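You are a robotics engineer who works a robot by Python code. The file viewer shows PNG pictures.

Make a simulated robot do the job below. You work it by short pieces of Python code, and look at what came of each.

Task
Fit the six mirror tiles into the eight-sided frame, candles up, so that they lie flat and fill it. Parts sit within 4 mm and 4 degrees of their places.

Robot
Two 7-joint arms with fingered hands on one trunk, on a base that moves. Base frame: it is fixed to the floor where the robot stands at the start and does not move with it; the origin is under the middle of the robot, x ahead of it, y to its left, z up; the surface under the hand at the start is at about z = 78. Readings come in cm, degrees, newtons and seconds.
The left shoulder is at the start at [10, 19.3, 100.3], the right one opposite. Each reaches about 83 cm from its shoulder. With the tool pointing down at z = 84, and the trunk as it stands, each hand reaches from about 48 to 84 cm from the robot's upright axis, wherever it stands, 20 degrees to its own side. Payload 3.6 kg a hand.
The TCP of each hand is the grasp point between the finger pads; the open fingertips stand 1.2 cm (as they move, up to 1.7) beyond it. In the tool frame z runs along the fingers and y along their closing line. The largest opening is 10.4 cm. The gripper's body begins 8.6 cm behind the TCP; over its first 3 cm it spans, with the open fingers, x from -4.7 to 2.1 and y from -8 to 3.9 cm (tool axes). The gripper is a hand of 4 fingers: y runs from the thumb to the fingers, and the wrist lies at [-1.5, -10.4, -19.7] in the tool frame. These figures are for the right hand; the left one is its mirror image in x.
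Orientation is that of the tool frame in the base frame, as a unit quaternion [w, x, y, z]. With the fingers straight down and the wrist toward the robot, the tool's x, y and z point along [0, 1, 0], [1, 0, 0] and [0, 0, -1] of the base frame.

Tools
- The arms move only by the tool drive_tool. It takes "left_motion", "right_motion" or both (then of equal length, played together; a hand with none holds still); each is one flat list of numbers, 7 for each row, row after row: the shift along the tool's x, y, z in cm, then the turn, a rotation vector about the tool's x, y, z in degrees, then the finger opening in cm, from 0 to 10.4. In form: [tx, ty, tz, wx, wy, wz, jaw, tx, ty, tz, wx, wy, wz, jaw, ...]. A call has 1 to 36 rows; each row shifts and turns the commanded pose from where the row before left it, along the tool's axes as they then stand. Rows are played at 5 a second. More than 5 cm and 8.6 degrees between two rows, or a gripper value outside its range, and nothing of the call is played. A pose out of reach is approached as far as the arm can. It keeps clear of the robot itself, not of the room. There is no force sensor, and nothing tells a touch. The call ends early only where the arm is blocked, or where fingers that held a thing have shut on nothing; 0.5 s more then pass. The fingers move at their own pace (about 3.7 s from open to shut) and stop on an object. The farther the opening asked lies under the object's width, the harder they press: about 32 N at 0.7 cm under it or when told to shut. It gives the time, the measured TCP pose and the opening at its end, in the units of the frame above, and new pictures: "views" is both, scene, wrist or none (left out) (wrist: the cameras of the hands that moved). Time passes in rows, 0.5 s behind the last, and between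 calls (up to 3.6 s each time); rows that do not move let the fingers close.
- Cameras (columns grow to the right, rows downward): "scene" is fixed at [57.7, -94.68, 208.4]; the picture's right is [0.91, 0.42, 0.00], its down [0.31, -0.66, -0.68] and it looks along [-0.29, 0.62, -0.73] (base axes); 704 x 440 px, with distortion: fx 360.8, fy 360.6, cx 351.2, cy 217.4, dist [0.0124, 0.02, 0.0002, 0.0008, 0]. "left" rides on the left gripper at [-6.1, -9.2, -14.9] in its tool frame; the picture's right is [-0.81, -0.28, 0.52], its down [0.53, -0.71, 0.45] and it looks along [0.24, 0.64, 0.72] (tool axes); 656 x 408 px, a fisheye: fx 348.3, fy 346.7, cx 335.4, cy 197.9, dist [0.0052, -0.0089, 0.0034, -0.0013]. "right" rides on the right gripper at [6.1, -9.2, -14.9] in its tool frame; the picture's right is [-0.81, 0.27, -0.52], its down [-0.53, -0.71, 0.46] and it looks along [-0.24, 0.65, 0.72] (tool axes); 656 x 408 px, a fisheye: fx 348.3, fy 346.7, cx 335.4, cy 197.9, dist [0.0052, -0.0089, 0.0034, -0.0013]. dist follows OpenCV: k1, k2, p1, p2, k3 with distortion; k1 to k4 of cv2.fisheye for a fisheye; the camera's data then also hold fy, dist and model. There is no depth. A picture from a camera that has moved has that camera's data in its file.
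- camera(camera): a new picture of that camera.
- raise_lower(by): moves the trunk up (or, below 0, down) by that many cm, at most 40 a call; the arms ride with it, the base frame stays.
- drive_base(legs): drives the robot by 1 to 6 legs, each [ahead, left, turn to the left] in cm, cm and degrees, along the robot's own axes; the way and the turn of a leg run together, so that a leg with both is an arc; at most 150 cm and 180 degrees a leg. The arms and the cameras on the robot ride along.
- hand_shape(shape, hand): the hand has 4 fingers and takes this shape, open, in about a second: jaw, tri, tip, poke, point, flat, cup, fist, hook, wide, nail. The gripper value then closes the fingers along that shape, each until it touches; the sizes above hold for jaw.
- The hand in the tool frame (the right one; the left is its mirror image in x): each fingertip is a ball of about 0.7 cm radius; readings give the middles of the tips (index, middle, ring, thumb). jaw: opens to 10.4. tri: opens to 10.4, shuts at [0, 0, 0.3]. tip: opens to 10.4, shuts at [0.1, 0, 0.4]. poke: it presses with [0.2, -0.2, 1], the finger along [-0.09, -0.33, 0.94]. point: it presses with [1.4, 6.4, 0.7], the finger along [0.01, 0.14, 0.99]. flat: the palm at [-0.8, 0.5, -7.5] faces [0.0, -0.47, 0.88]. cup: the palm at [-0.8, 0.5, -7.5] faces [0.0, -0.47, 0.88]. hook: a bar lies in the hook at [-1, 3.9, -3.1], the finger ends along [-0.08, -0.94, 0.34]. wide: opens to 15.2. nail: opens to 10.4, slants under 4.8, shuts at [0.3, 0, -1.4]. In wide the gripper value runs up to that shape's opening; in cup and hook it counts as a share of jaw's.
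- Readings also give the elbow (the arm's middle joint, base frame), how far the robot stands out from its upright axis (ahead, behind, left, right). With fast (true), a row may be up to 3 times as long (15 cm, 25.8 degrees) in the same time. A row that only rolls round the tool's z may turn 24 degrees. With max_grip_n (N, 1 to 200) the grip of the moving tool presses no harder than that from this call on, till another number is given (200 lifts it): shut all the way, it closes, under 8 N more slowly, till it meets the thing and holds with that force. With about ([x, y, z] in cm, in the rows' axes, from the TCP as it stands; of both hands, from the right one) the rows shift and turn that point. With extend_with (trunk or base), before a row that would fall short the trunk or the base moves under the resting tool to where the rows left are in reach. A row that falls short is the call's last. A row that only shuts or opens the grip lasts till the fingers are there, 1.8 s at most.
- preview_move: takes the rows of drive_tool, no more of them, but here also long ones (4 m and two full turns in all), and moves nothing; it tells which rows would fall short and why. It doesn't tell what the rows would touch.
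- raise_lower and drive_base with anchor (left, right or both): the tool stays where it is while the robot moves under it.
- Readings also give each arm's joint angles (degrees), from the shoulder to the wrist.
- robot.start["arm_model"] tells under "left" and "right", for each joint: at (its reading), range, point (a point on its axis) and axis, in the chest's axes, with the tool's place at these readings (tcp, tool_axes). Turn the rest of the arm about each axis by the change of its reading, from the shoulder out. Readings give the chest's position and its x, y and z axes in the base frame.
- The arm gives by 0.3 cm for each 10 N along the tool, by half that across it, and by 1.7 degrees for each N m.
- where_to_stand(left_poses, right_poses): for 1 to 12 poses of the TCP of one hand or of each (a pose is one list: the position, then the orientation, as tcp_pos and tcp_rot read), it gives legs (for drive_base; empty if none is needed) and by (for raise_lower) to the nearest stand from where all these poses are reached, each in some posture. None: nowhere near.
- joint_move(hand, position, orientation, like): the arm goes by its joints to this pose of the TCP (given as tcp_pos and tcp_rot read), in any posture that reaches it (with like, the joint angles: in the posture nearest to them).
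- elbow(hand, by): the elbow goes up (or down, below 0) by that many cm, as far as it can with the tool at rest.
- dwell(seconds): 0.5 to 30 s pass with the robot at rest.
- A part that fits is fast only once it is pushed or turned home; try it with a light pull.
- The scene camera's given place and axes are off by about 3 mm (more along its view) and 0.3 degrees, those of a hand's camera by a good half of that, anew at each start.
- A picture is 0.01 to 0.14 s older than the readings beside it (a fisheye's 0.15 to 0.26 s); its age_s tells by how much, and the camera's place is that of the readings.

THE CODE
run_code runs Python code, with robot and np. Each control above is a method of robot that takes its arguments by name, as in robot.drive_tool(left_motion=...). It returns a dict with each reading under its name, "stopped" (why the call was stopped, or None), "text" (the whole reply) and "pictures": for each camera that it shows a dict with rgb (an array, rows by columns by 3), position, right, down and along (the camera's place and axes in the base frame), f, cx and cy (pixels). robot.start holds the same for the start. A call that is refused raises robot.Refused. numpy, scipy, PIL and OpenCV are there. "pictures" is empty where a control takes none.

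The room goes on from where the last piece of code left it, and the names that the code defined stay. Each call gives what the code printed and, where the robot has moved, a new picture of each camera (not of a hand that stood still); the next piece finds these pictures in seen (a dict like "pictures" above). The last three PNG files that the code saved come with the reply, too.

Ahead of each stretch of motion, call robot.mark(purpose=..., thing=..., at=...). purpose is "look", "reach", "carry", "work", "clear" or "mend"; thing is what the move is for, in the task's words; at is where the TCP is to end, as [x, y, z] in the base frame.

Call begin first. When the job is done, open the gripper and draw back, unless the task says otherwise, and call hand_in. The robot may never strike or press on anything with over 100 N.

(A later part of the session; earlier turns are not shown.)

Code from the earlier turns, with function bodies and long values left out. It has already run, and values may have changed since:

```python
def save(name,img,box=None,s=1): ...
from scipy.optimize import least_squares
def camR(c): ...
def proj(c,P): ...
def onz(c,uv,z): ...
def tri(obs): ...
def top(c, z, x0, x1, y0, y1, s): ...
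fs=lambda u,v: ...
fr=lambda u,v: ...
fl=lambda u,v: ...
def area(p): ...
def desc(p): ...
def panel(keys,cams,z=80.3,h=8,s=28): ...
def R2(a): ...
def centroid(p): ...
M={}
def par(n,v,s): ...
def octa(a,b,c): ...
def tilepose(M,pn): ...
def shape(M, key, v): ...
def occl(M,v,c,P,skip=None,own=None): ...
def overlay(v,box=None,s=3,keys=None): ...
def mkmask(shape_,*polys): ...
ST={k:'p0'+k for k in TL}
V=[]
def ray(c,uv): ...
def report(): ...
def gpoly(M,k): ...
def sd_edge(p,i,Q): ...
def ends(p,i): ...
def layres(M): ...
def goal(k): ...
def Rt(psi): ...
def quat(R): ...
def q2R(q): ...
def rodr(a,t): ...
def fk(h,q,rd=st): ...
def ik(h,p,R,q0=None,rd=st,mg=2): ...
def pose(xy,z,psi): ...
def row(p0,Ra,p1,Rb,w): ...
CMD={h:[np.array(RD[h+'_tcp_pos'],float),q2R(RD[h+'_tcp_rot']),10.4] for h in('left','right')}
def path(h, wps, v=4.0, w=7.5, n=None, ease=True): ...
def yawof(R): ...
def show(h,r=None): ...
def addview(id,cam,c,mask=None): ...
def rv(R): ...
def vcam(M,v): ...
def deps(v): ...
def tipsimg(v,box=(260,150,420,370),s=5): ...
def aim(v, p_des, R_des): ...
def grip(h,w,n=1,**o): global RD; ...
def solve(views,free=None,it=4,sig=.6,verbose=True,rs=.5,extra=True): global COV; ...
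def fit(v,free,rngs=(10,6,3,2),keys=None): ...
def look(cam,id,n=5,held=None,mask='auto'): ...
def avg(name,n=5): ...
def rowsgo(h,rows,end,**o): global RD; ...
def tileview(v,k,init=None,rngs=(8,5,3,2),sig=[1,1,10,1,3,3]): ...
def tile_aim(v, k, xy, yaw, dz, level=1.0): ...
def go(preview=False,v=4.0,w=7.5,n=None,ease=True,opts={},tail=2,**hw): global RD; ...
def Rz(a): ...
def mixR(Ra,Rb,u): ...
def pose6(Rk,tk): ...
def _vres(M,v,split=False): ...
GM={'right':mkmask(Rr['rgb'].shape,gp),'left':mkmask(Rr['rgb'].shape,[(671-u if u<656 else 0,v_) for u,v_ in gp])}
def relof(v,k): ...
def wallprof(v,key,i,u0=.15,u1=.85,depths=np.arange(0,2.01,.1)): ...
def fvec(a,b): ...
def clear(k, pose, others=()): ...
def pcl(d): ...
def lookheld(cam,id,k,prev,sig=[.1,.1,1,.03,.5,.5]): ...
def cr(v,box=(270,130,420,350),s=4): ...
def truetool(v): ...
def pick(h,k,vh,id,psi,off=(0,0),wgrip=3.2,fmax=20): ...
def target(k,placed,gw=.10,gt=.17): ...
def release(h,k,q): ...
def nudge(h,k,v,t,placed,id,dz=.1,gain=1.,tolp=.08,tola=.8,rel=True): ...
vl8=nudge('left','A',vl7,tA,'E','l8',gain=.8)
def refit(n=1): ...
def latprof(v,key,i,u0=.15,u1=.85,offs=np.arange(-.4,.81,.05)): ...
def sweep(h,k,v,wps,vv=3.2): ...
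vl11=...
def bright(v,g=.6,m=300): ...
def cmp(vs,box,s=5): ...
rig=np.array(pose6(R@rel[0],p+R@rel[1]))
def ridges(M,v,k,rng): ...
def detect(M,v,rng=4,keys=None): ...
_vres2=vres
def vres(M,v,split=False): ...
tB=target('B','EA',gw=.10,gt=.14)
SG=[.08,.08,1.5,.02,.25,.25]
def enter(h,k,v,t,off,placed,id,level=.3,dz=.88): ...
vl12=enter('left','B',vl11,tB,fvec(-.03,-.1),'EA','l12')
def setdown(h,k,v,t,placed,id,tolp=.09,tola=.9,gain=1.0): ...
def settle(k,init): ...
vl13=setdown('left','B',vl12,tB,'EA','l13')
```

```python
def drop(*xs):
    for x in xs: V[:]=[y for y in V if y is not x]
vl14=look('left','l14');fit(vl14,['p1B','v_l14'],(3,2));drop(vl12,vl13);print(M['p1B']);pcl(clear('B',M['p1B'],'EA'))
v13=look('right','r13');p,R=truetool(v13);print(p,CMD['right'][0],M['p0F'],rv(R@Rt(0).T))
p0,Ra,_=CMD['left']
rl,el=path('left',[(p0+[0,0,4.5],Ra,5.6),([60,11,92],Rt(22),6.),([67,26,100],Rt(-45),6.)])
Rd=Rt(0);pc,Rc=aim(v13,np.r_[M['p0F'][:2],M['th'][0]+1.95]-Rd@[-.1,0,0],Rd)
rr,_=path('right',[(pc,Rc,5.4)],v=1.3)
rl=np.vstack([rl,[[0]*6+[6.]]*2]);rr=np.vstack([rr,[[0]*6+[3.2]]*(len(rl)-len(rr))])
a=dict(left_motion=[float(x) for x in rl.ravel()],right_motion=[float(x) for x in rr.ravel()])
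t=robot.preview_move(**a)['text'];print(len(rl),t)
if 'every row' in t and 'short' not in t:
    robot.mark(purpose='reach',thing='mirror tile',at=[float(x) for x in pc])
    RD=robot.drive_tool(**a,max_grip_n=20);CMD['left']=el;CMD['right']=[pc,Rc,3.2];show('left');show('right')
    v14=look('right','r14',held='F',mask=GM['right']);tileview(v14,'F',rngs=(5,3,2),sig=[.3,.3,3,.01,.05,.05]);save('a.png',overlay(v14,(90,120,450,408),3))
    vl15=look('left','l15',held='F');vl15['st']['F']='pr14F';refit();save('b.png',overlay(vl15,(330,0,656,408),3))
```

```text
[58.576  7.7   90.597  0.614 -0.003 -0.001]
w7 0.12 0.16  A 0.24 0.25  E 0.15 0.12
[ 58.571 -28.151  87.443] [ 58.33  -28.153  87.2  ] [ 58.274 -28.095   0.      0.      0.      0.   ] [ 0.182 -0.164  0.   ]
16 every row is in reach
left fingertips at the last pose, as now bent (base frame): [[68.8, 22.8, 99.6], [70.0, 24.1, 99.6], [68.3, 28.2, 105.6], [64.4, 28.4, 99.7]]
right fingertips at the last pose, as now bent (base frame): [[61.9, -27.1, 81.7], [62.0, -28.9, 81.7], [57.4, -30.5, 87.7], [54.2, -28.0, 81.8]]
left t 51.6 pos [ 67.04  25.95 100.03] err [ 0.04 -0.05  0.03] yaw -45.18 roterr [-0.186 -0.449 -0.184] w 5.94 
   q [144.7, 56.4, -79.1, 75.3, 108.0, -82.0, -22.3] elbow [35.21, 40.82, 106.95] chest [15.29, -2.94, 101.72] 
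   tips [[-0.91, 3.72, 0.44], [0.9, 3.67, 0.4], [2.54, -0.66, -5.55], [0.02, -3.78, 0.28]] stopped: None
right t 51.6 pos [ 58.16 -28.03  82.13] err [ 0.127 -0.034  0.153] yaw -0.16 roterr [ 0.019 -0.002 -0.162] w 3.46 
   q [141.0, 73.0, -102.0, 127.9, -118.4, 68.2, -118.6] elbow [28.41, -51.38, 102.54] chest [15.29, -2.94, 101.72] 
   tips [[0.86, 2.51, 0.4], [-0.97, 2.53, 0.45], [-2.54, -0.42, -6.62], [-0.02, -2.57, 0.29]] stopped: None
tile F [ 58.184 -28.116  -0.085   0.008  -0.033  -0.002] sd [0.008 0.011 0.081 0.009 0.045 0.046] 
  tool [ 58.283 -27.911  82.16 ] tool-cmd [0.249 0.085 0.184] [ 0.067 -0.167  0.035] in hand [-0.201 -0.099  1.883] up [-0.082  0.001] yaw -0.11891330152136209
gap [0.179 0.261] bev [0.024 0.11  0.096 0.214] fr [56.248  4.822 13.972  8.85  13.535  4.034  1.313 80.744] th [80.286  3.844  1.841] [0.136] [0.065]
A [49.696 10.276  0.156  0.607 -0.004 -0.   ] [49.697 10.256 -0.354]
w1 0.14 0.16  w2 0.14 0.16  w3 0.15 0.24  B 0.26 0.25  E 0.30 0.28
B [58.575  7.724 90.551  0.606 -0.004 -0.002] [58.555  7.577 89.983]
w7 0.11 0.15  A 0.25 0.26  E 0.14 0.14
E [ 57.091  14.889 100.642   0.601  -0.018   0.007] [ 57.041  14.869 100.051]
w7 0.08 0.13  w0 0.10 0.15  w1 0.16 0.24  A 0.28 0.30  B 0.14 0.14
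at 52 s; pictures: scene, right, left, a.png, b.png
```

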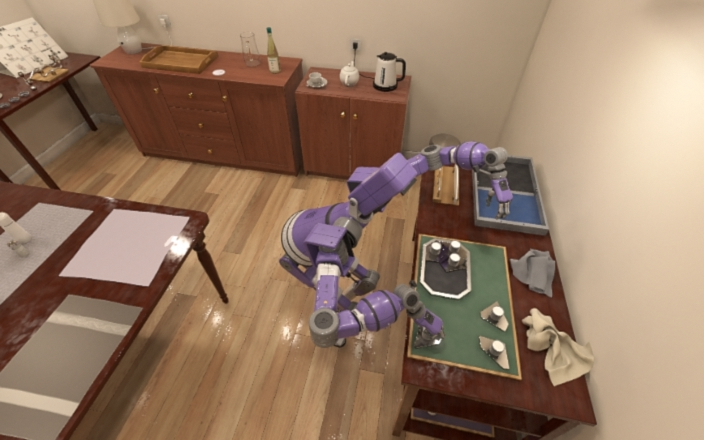

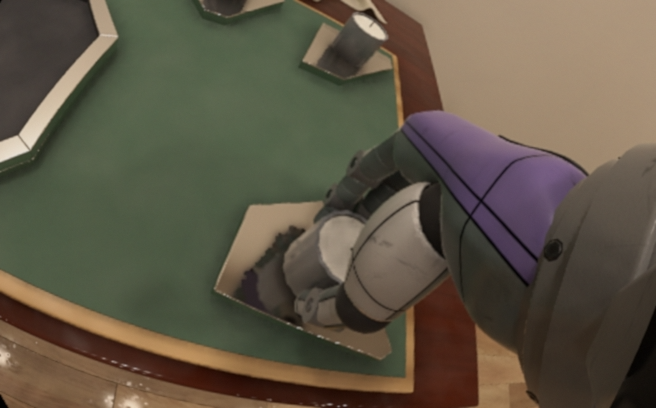

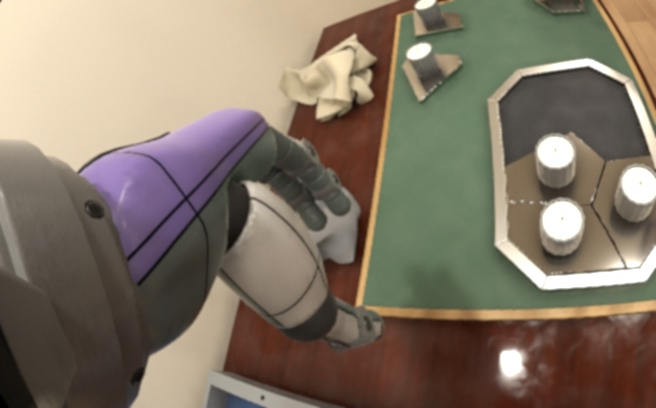

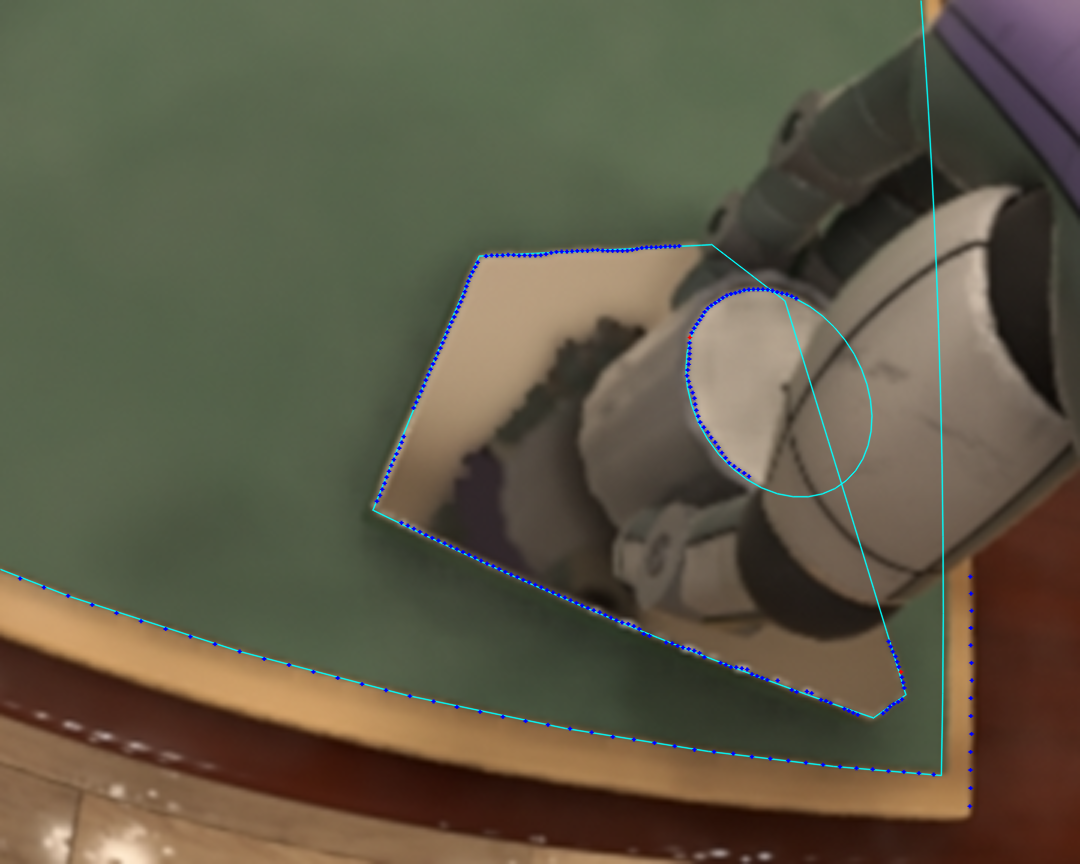

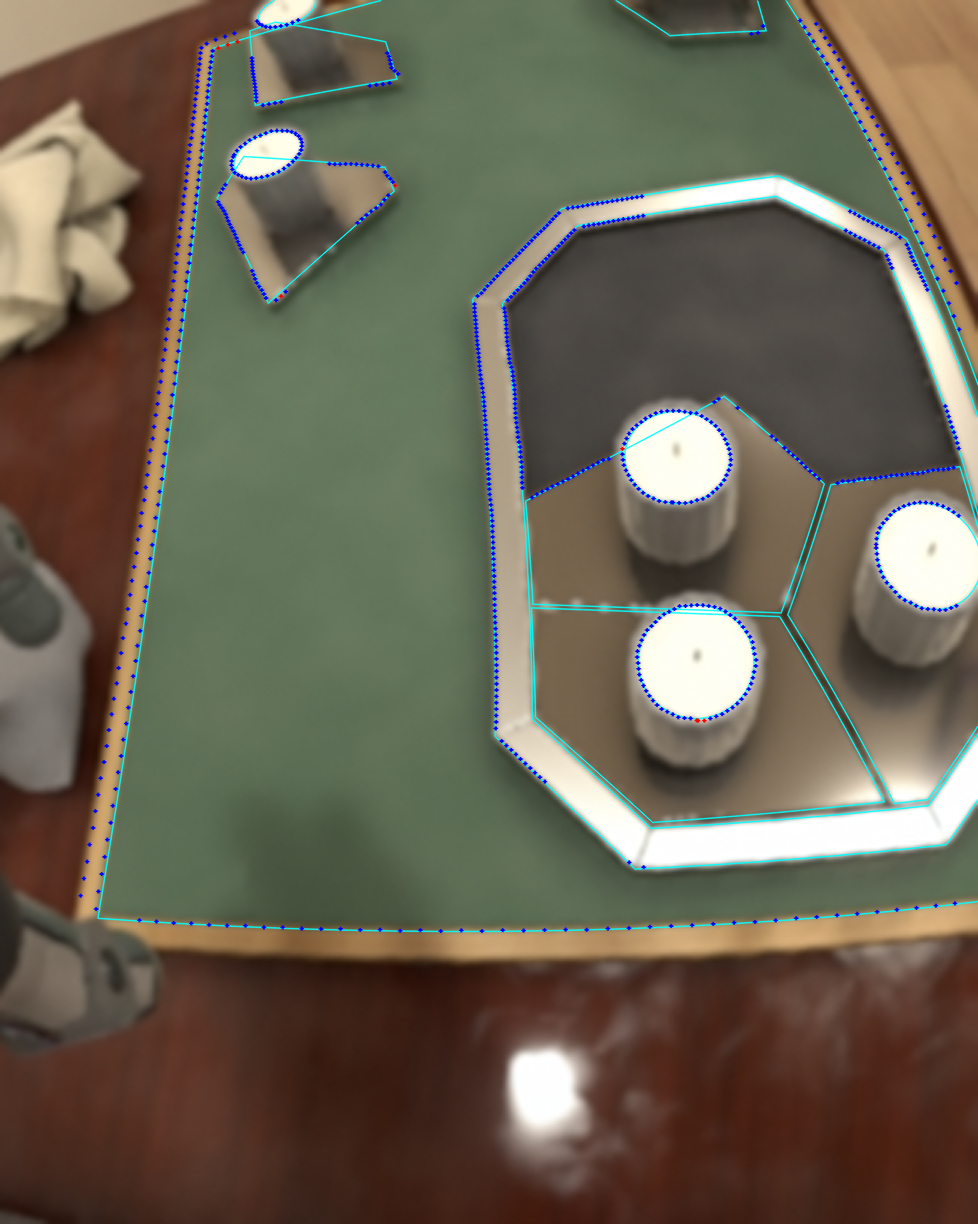

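```python
def target2(k,placed,want,mn=.13):
    g=goal(k)
    def f(x):
        d=clear(k,x,placed);r=np.concatenate([(y-want[n]) if n in want else 2*np.minimum(y-mn,0) for n,y in d.items()])
        return np.r_[r,.2*(x[:2]-g[:2]),.1*(x[2]-g[2])]
    x=least_squares(f,g).x;print('goal',g,'target',x);pcl(clear(k,x,placed));return x
tF=target2('F','EAB',{'w3':.10,'A':.15})
pc,Rc=tile_aim(v14,'F',tF[:2]+fvec(.12,-.15),tF[2],2.1,level=0);pc=pc+(truetool(v14)[0]-CMD['right'][0])*[.6,.6,0]
p0,Ra,w_=CMD['right'];d=np.r_[(pc-p0)[:2],0]
wps=[(p0+[0,0,2.5],Ra,w_),(p0+d*.45+[1,0,4.5],mixR(Ra,Rc,.5),w_),(p0+d*.97+[0,0,3.2],Rc,w_),(pc,Rc,w_)]
if sweep('right','F',v14,wps)>1.2:
    robot.mark(purpose='carry',thing='mirror tile',at=[float(pc[0]),float(pc[1]),float(pc[2]-1.5)])
    go(right=wps,v=3.2)
    v15=lookheld('right','r15','F',v14,sig=SG);pcl(clear('F',M['pr15F'],'EAB'));save('a.png',overlay(bright(v15,.8,270),(90,120,450,408),4))
```

```text
goal [52.146 -0.003  9.81 ] target [52.046  0.091  9.88 ]
w3 0.09 0.11  w4 0.21 0.21  A 0.17 0.13  B 0.40 0.35
clearance to candles {'A': np.float64(3.5), 'B': np.float64(3.2), 'C': np.float64(16.2), 'D': np.float64(16.7), 'E': np.float64(8.2)}
right t 54.6 pos [52.26  0.01 84.25] err [ 0.094 -0.117  0.179] yaw 10.07 roterr [0.239 0.44  0.036] w 3.49 
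   q [142.8, 23.0, -96.6, 127.3, -115.9, 84.5, -82.4] elbow [45.84, -31.7, 107.76] chest [15.28, -2.93, 101.75] 
   tips [[0.77, 2.4, 0.31], [-0.97, 2.53, 0.45], [-2.54, -0.42, -6.62], [0.01, -2.48, 0.38]] stopped: None
tile F [52.211 -0.16   9.885  2.135  0.37   0.679] sd [0.009 0.006 0.106 0.014 0.102 0.129] 
  tool [52.332  0.016 84.281] tool-cmd [ 0.166 -0.112  0.211] [0.288 0.385 0.141] in hand [-0.157 -0.134  1.861] up [-0.315  0.108] yaw -0.2859144638607649
  v [ 0.121 -0.019 -0.025 -0.108 -0.112 -0.081]
w3 0.19 0.21  w4 0.08 0.08  A 0.46 0.42  B 0.48 0.43
at 55 s; pictures: scene, right, a.png
```

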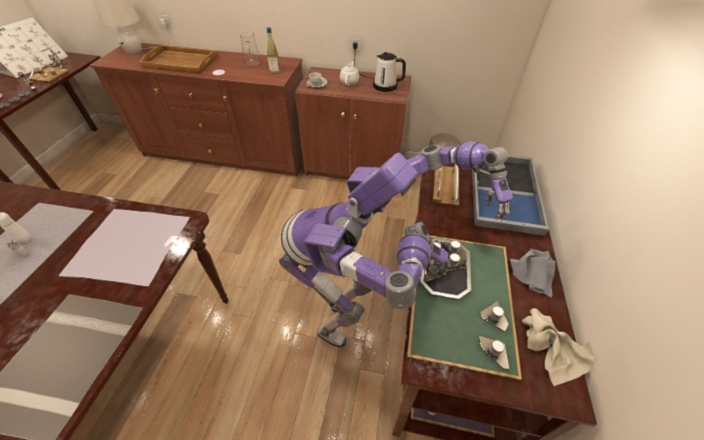

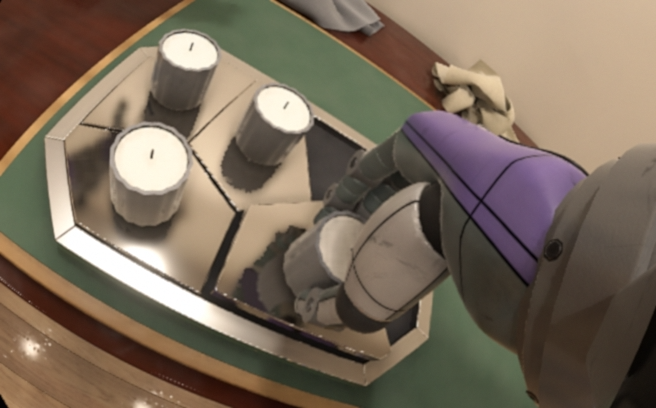

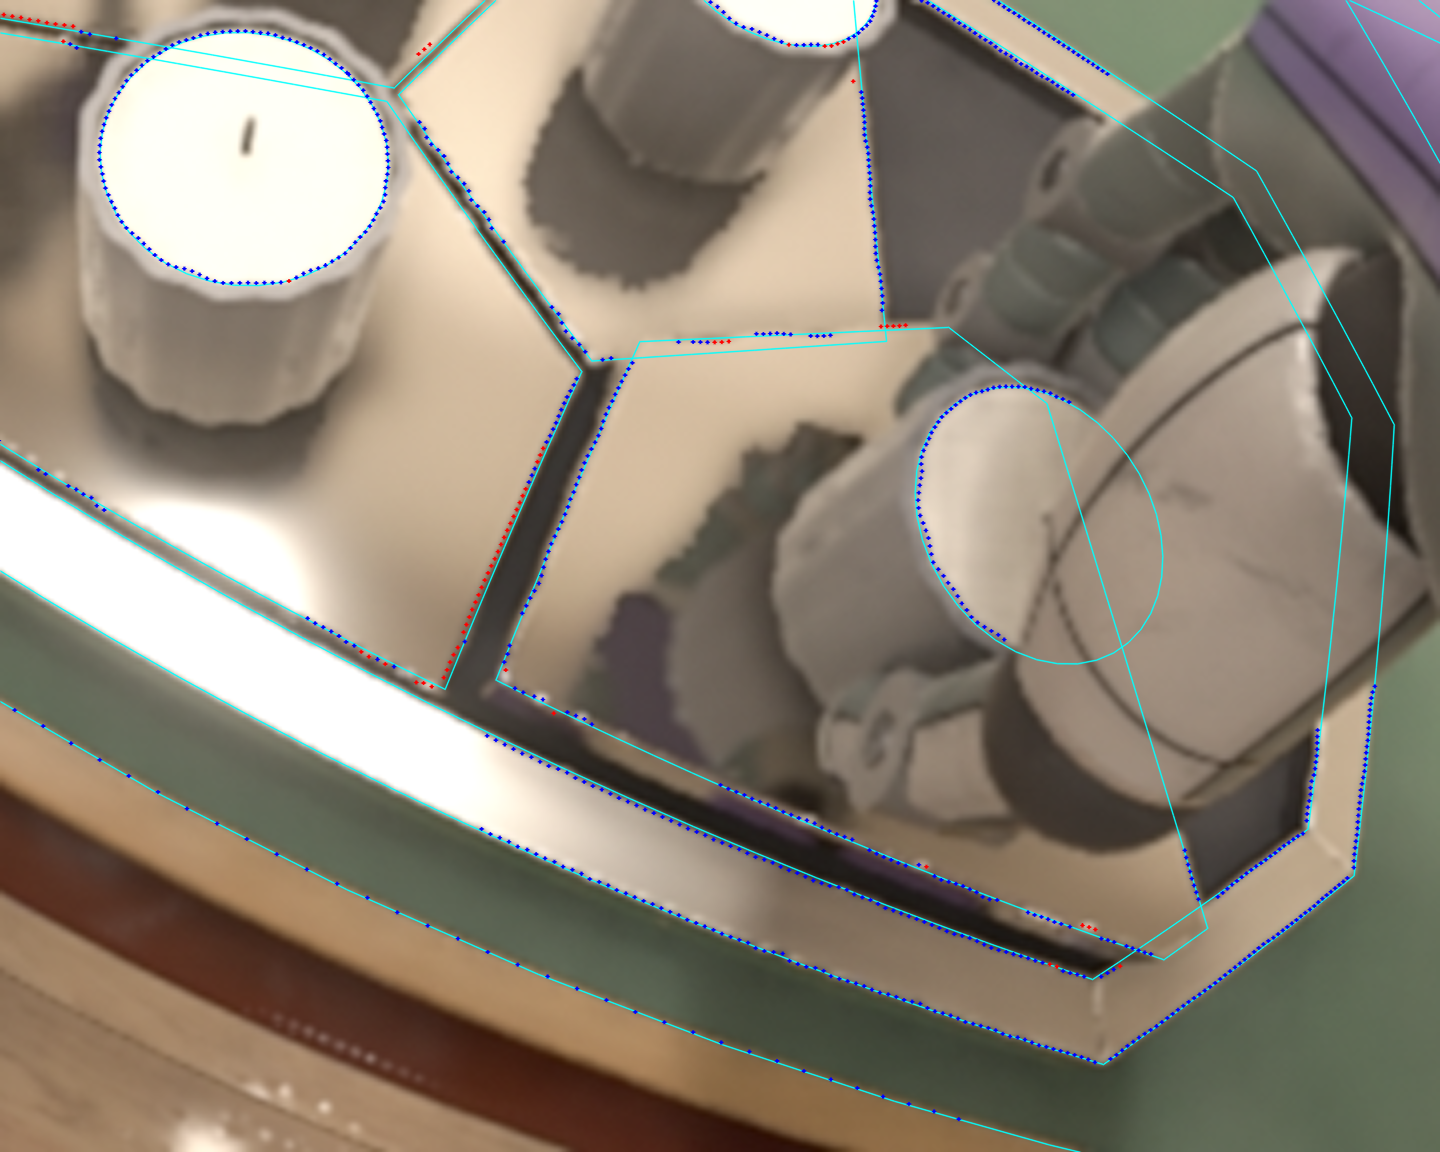

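```python
v16=enter('right','F',v15,tF,fvec(.12,-.07),'EAB','r16')
```

```text
w3 0.21 0.23  w4 0.24 0.24  A 0.25 0.20  B 0.34 0.29
right t 55.9 pos [52.16  0.29 82.99] err [ 0.031 -0.054  0.174] yaw 9.98 roterr [ 0.171 -0.104 -0.044] w 3.49 
   q [141.5, 22.0, -98.1, 127.6, -118.7, 84.6, -80.8] elbow [46.2, -31.37, 107.09] chest [15.29, -2.94, 101.74] 
   tips [[0.77, 2.4, 0.31], [-0.97, 2.53, 0.45], [-2.54, -0.42, -6.62], [0.01, -2.48, 0.38]] stopped: None
tile F [52.118  0.134  9.697  0.939  0.002  0.357] sd [0.009 0.011 0.11  0.016 0.125 0.147] 
  tool [52.227  0.326 83.083] tool-cmd [ 0.098 -0.018  0.267] [0.047 0.306 0.107] in hand [-0.162 -0.132  1.859] up [-0.291  0.074] yaw -0.43260785794610435
  v [ 0.246 -0.135 -0.078 -0.345 -0.303 -0.09 ]
w3 0.19 0.17  w4 0.28 0.27  A 0.16 0.10  B 0.33 0.26
at 56 s; pictures: scene, right, a.png
```

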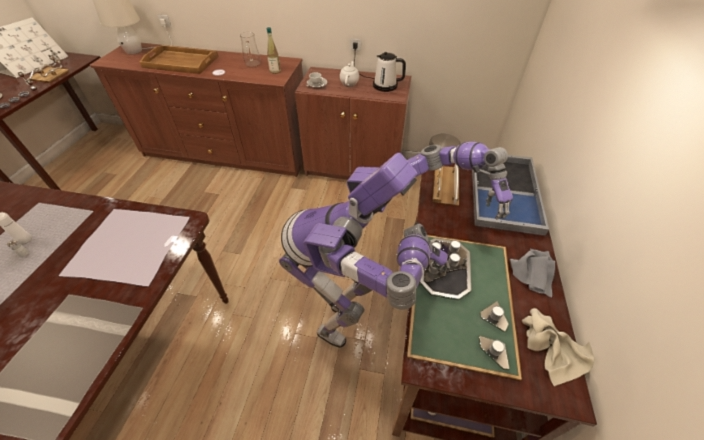

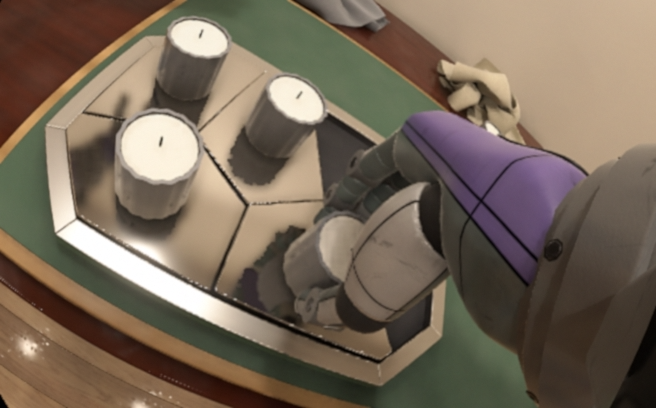

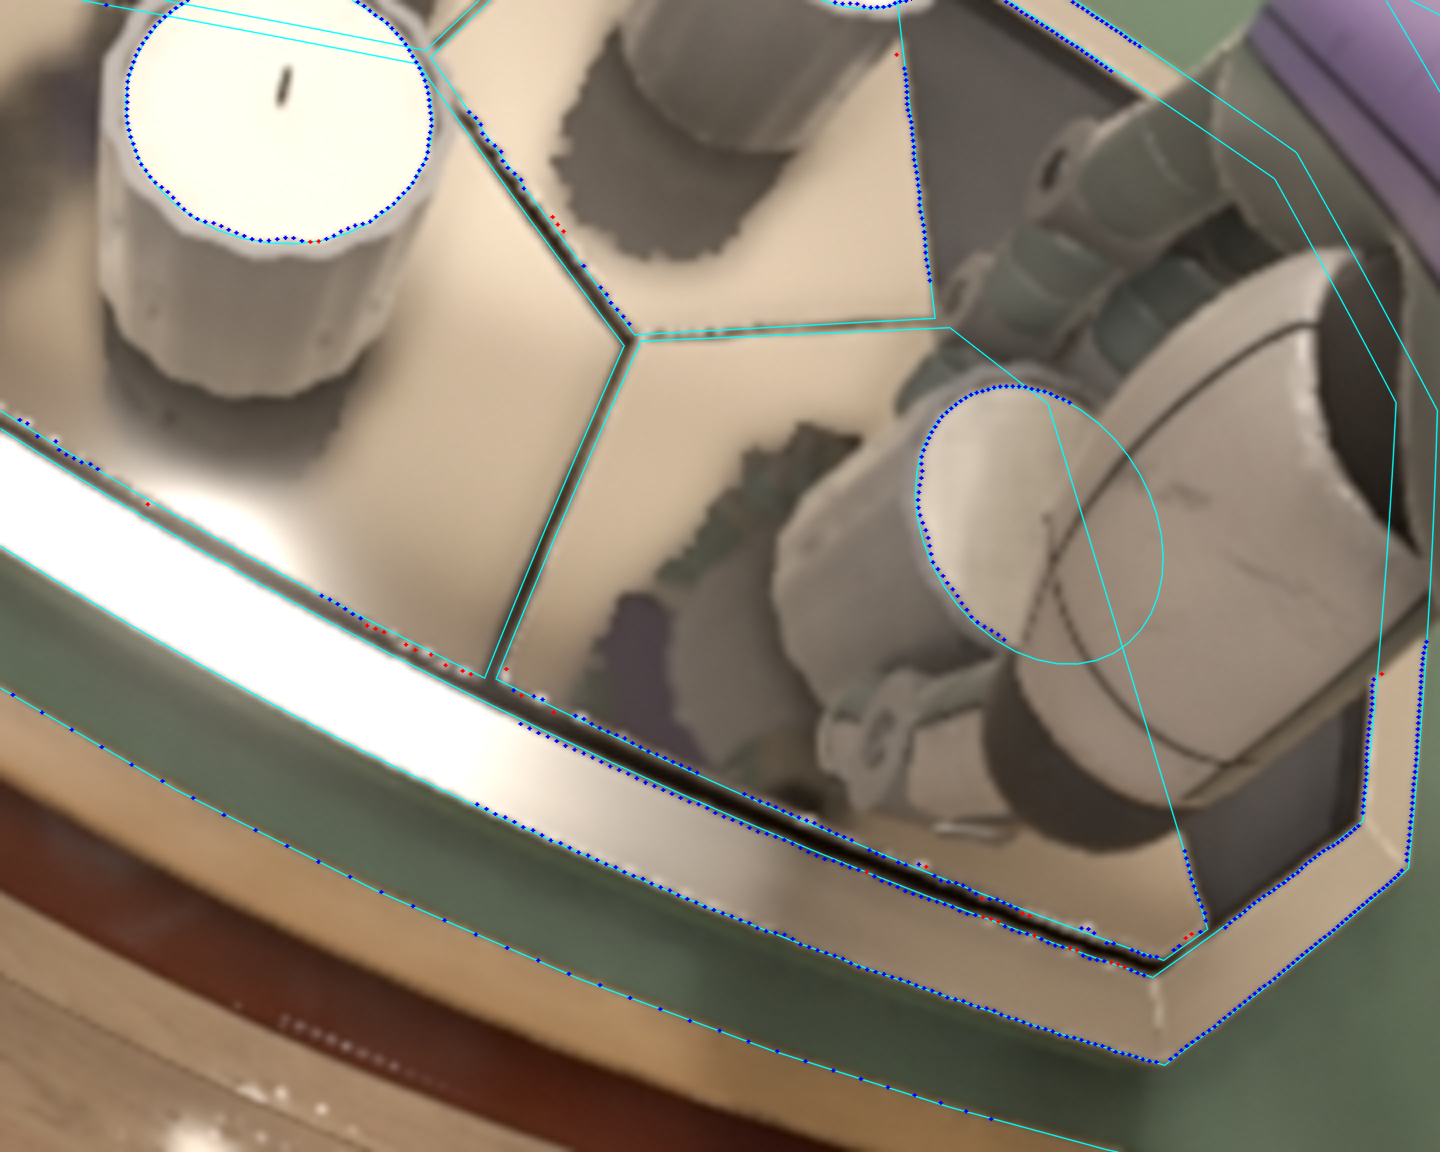

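```python
tF=tF+[0,.03,-.05]
v17=setdown('right','F',v16,tF,'EAB','r17')
```

```text
right t 57.0 pos [52.18  0.25 82.65] err [ 0.123 -0.081  0.202] yaw 9.98 roterr [ 0.171 -0.104 -0.177] w 3.49 
   q [141.2, 21.9, -98.4, 127.6, -119.2, 84.6, -80.7] elbow [46.28, -31.29, 107.09] chest [15.28, -2.94, 101.75] 
   tips [[0.77, 2.4, 0.31], [-0.79, 2.53, 0.44], [-2.54, -0.42, -6.62], [0.01, -2.48, 0.38]] stopped: None
tile F [52.189  0.162 10.716  0.686  0.126 -0.07 ] sd [0.009 0.01  0.09  0.016 0.11  0.146] 
  tool [52.272  0.32  82.835] tool-cmd [ 0.215 -0.011  0.387] [ 0.225 -0.085  0.   ] in hand [-0.137 -0.114  1.862] up [-0.231  0.047] yaw 0.5603781992184924
  v [ 0.098  0.044 -0.122  0.172 -0.226 -0.021]
w3 0.18 0.35  w4 0.36 0.38  A 0.11 0.15  B 0.21 0.24
NOT released
at 57 s; pictures: scene, a.png
```

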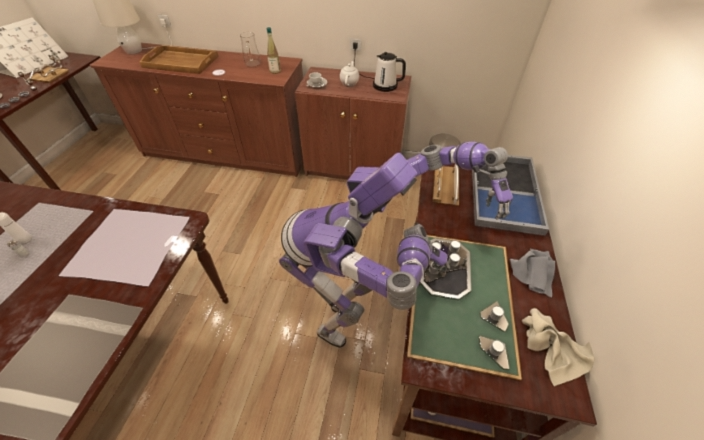

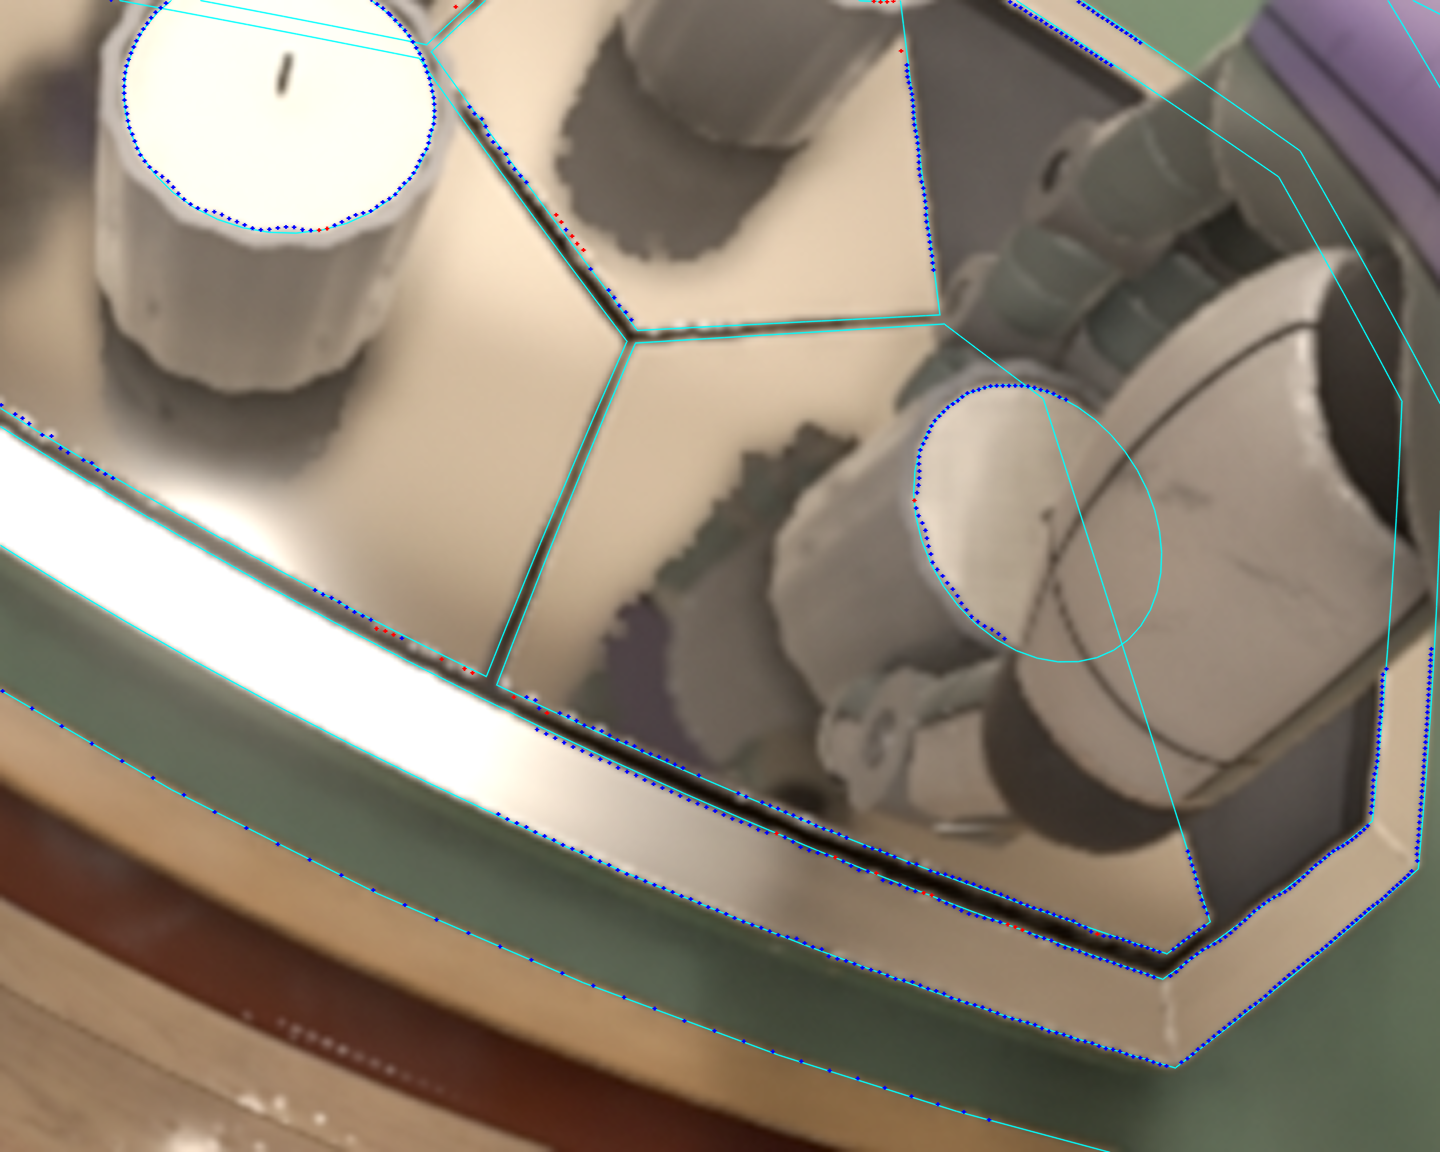

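```python
def nudge(h,k,v,t,placed,id,dz=.1,gain=1.,tolp=.1,tola=.8,rel=True):
    q=M[v['st'][k]];tt=q[:3]+gain*(t-q[:3]);p2,Rc=tile_aim(v,k,tt[:2],tt[2],q[3]+dz,level=0)
    go(**{h:[(p2,Rc,CMD[h][2])]},v=.25,w=1.2,ease=False,tail=2)
    v2=lookheld(h,id,k,v,sig=SG);q=M['p'+id+k];pcl(clear(k,q,placed))
    save('a.png',overlay(bright(v2,.8,270),(90,120,450,408),4))
    if rel and abs(q[2]-t[2])<tola and np.linalg.norm(q[:2]-t[:2])<tolp and q[3]<M['p1E'][3]+.14: release(h,k,q)
    else: print('NOT released')
    return v2
v18=nudge('right','F',v17,tF,'EAB','r18',dz=0.0)
```

```text
right t 57.7 pos [51.98  0.22 82.64] err [ 0.064 -0.069  0.192] yaw 9.41 roterr [ 0.169 -0.109  0.137] w 3.49 
   q [141.2, 21.8, -98.4, 128.0, -119.1, 85.3, -79.7] elbow [46.42, -30.83, 107.06] chest [15.29, -2.93, 101.75] 
   tips [[0.77, 2.46, 0.37], [-0.93, 2.49, 0.4], [-2.54, -0.42, -6.62], [0.01, -2.48, 0.38]] stopped: None
tile F [52.084  0.082  9.822  0.609  0.02  -0.032] sd [0.009 0.008 0.088 0.012 0.088 0.123] 
  tool [52.136  0.241 82.75 ] tool-cmd [ 0.22  -0.048  0.302] [ 0.241 -0.095  0.371] in hand [-0.145 -0.083  1.855] up [-0.116  0.112] yaw 0.18135872843579826
  v [ 0.233  0.099 -0.012  0.22  -0.235 -0.123]
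w3 0.13 0.14  w4 0.22 0.22  A 0.19 0.15  B 0.38 0.33
right t 59.1 pos [51.92  0.2  82.59] err [ 0.004 -0.089  0.142] yaw 9.41 roterr [ 0.169 -0.109  0.137] w 5.36 
   q [141.1, 21.7, -98.5, 128.0, -119.2, 85.2, -79.6] elbow [46.32, -31.08, 106.9] chest [15.28, -2.93, 101.74] 
   tips [[0.9, 3.41, 0.44], [-0.95, 3.39, 0.35], [-2.54, -0.68, -5.71], [0.02, -3.56, 0.32]] stopped: None
at 59 s; pictures: scene, right, a.png
```

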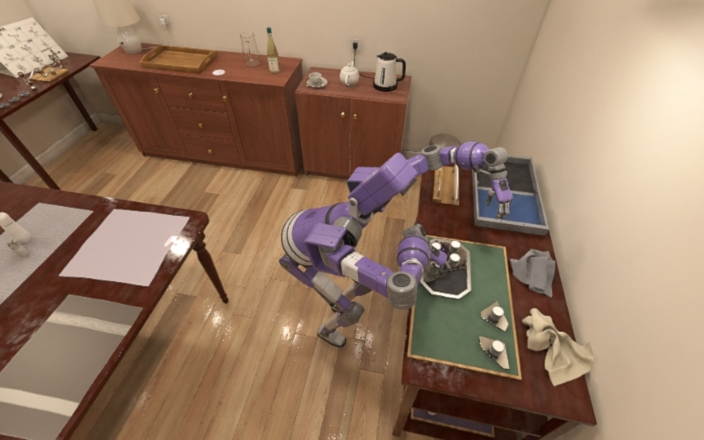

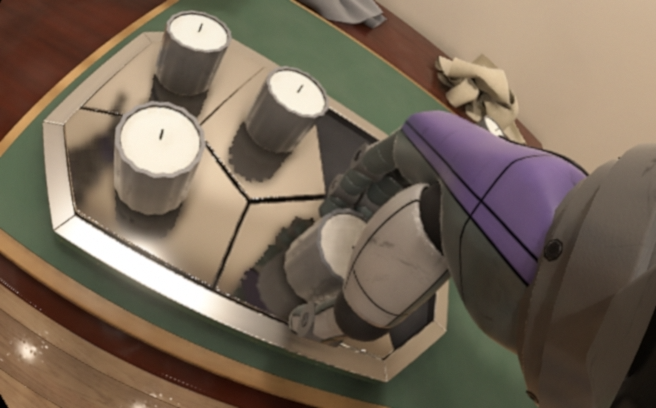

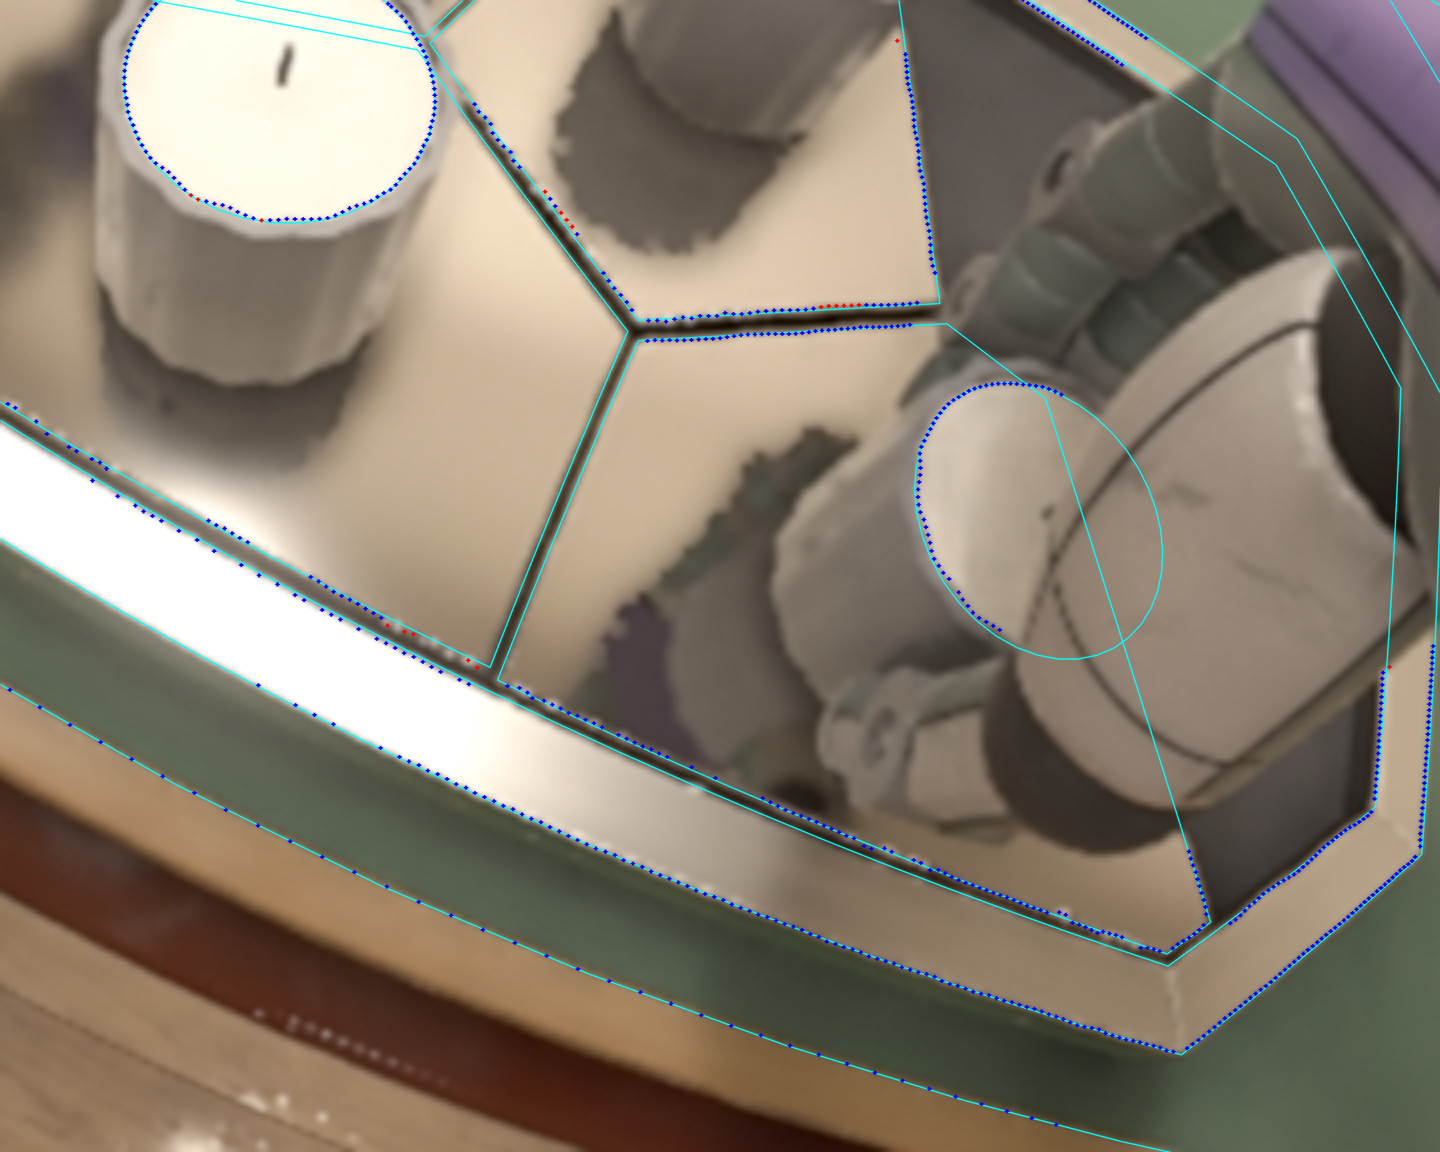

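```python
v19=look('right','r19');fit(v19,['p1F','v_r19'],(3,2));drop(v16,v17,v18);print(M['p1F'])
pC=M['p0C'][:2];p0,Ra,_=CMD['right']
robot.mark(purpose='reach',thing='mirror tile',at=[*map(float,pC),82.2])
go(right=[(p0+[0,0,4.3],Ra,5.6),([56,-1.8,89.6],Rt(11),6.2),([74,-7.8,89.4],Rt(21),6.2),([*(pC+[-.1,.15]),86.6],Rt(22),6.2)])
v20=look('right','r20');p,R=truetool(v20);print(p,M['p0C'],rv(R@Rt(22).T),M['v_r20'])
refit();save('a.png',overlay(v20,s=2))
```

```text
[52.075  0.039  9.586  0.596  0.001  0.   ]
right t 61.9 pos [79.4  -9.49 86.77] err [ 0.147 -0.174  0.17 ] yaw 21.92 roterr [ 0.064  0.095 -0.079] w 6.16 
   q [135.0, 22.3, -91.4, 63.0, -97.7, 59.4, -157.8] elbow [46.64, -31.34, 104.1] chest [15.28, -2.94, 101.67] 
   tips [[0.86, 3.79, 0.38], [-0.89, 3.81, 0.44], [-2.5, -0.62, -5.49], [0.03, -3.94, 0.28]] stopped: None
[79.493 -9.328 86.773] [79.353 -9.466  0.     0.     0.     0.   ] [0.068 0.216 0.062] [ 0.043 -0.014 -0.068 -0.042 -0.232 -0.006]
gap [0.178 0.268] bev [0.025 0.11  0.087 0.205] fr [56.257  4.819 13.962  8.85  13.536  4.035  1.313 80.731] th [80.283  3.843  1.84 ] [0.137] [0.076]
A [49.692 10.3   -0.214  0.602  0.008 -0.002] [49.71  10.249 -0.382]
w1 0.12 0.12  w2 0.14 0.13  w3 0.16 0.20  F 0.22 0.25  B 0.30 0.26  E 0.31 0.24
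B [58.579  7.735 90.537  0.6   -0.002 -0.005] [58.564  7.571 89.995]
w7 0.11 0.15  A 0.26 0.30  F 0.37 0.44  E 0.15 0.14
E [ 57.088  14.903 100.622   0.594  -0.021   0.002] [57.051 14.87  99.964]
w7 0.08 0.14  w0 0.09 0.14  w1 0.14 0.23  A 0.25 0.31  B 0.14 0.15
F [52.072  0.057  9.556  0.596  0.     0.   ] [52.155 -0.002  9.796]
w3 0.13 0.08  w4 0.18 0.17  A 0.25 0.22  B 0.44 0.37
at 62 s; pictures: scene, right, a.png
```

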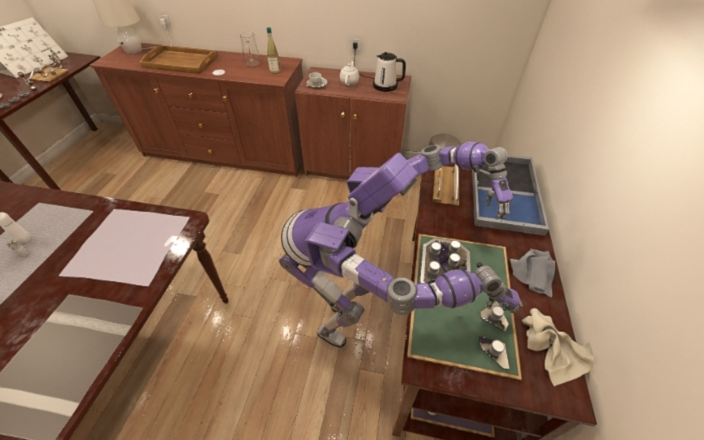

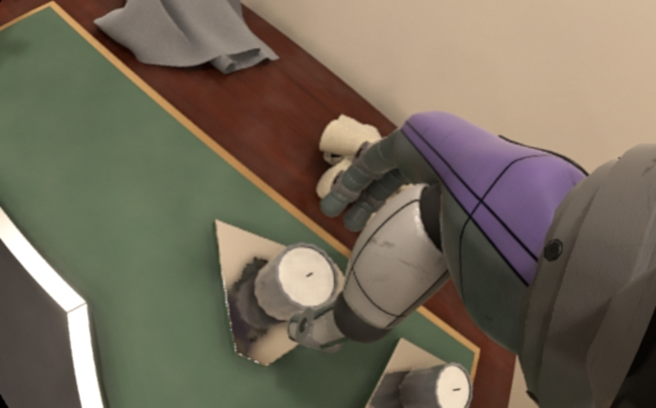

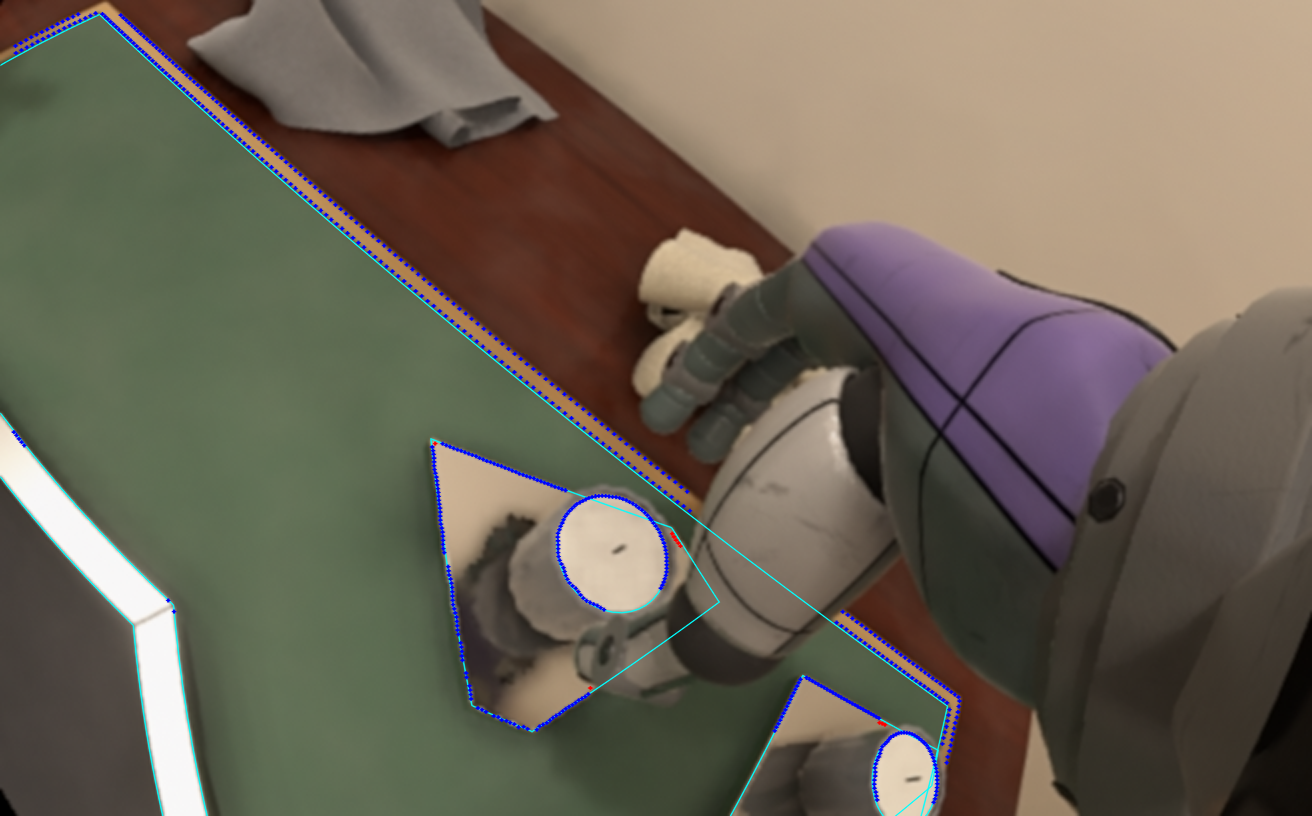

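```python
v21=pick('right','C',v20,'r21',22,off=(-.15,-.08));save('b.png',overlay(v21,(90,120,450,408),3))
tC=target2('C','EABF',{'w7':.10,'B':.16})
pc,Rc=tile_aim(v21,'C',tC[:2]+fvec(-.13,-.2),tC[2],2.1,level=0)
p0,Ra,w_=CMD['right'];d=np.r_[(pc-p0)[:2],0]
wps=[(p0+[0,0,2.5],Ra,w_),(p0+d*.45+[0,0,4.3],mixR(Ra,Rc,.5),w_),(p0+d*.96+[0,0,3.2],Rc,w_),(pc,Rc,w_)]
if 3.25<RD['right_width']<3.8 and np.linalg.norm(v21['rel'][1][:2])<.4 and sweep('right','C',v21,wps)>1.0:
    robot.mark(purpose='carry',thing='mirror tile',at=[float(pc[0]),float(pc[1]),float(pc[2]-1.5)])
    go(right=wps,v=3.2)
    v22=lookheld('right','r22','C',v21,sig=SG);pcl(clear('C',M['pr22C'],'EABF'));save('a.png',overlay(bright(v22,.8,270),(90,120,450,408),4))
```

```text
right t 64.5 pos [79.15 -9.27 82.18] err [0.005 0.025 0.172] yaw 21.92 roterr [ 0.13   0.298 -0.037] w 3.6 
   q [130.9, 23.3, -93.2, 65.8, -101.5, 55.2, -154.6] elbow [46.66, -31.78, 102.04] chest [15.31, -2.93, 101.67] 
   tips [[0.86, 2.51, 0.43], [-0.97, 2.68, 0.28], [-2.5, -0.56, -6.37], [0.12, -2.32, 0.31]] stopped: None
tile C [79.349 -9.48   0.299 -0.    -0.003  0.006] sd [0.012 0.018 0.094 0.009 0.047 0.048] 
  tool [79.135 -9.151 82.166] tool-cmd [-0.01   0.144  0.159] [ 0.155 -0.003  0.01 ] in hand [-0.385  0.067  1.884] up [0.006 0.231] yaw -21.668795724673128
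goal [ 62.624   0.736 -20.038] target [ 62.636   1.029 -19.87 ]
w6 0.31 0.32  w7 0.09 0.12  F 0.37 0.39  B 0.20 0.14
clearance to candles {'A': np.float64(9.2), 'B': np.float64(1.8), 'D': np.float64(7.1), 'E': np.float64(8.4), 'F': np.float64(3.1)}
right t 67.2 pos [62.49  0.97 84.2 ] err [ 0.009 -0.072  0.092] yaw 2.11 roterr [0.054 0.087 0.318] w 3.37 
   q [140.8, 18.0, -98.4, 104.6, -116.3, 80.3, -91.2] elbow [46.82, -29.25, 107.03] chest [15.3, -2.93, 101.72] 
   tips [[0.91, 2.41, 0.44], [-0.95, 2.64, 0.45], [-2.47, -0.41, -6.65], [-0.01, -2.36, 0.34]] stopped: None
tile C [ 62.615   0.565 -20.147   2.145  -0.18    0.412] sd [0.01  0.008 0.133 0.014 0.125 0.135] 
  tool [62.64   0.981 84.338] tool-cmd [ 0.159 -0.061  0.23 ] [-0.136 -0.006  0.188] in hand [-0.406 -0.045  1.912] up [-0.11   0.584] yaw -22.124447118497063
  v [ 0.151 -0.058 -0.133  0.062  0.206  0.015]
w6 0.11 0.10  w7 0.24 0.23  F 0.32 0.33  B 0.58 0.47
at 67 s; pictures: scene, right, b.png, a.png
```

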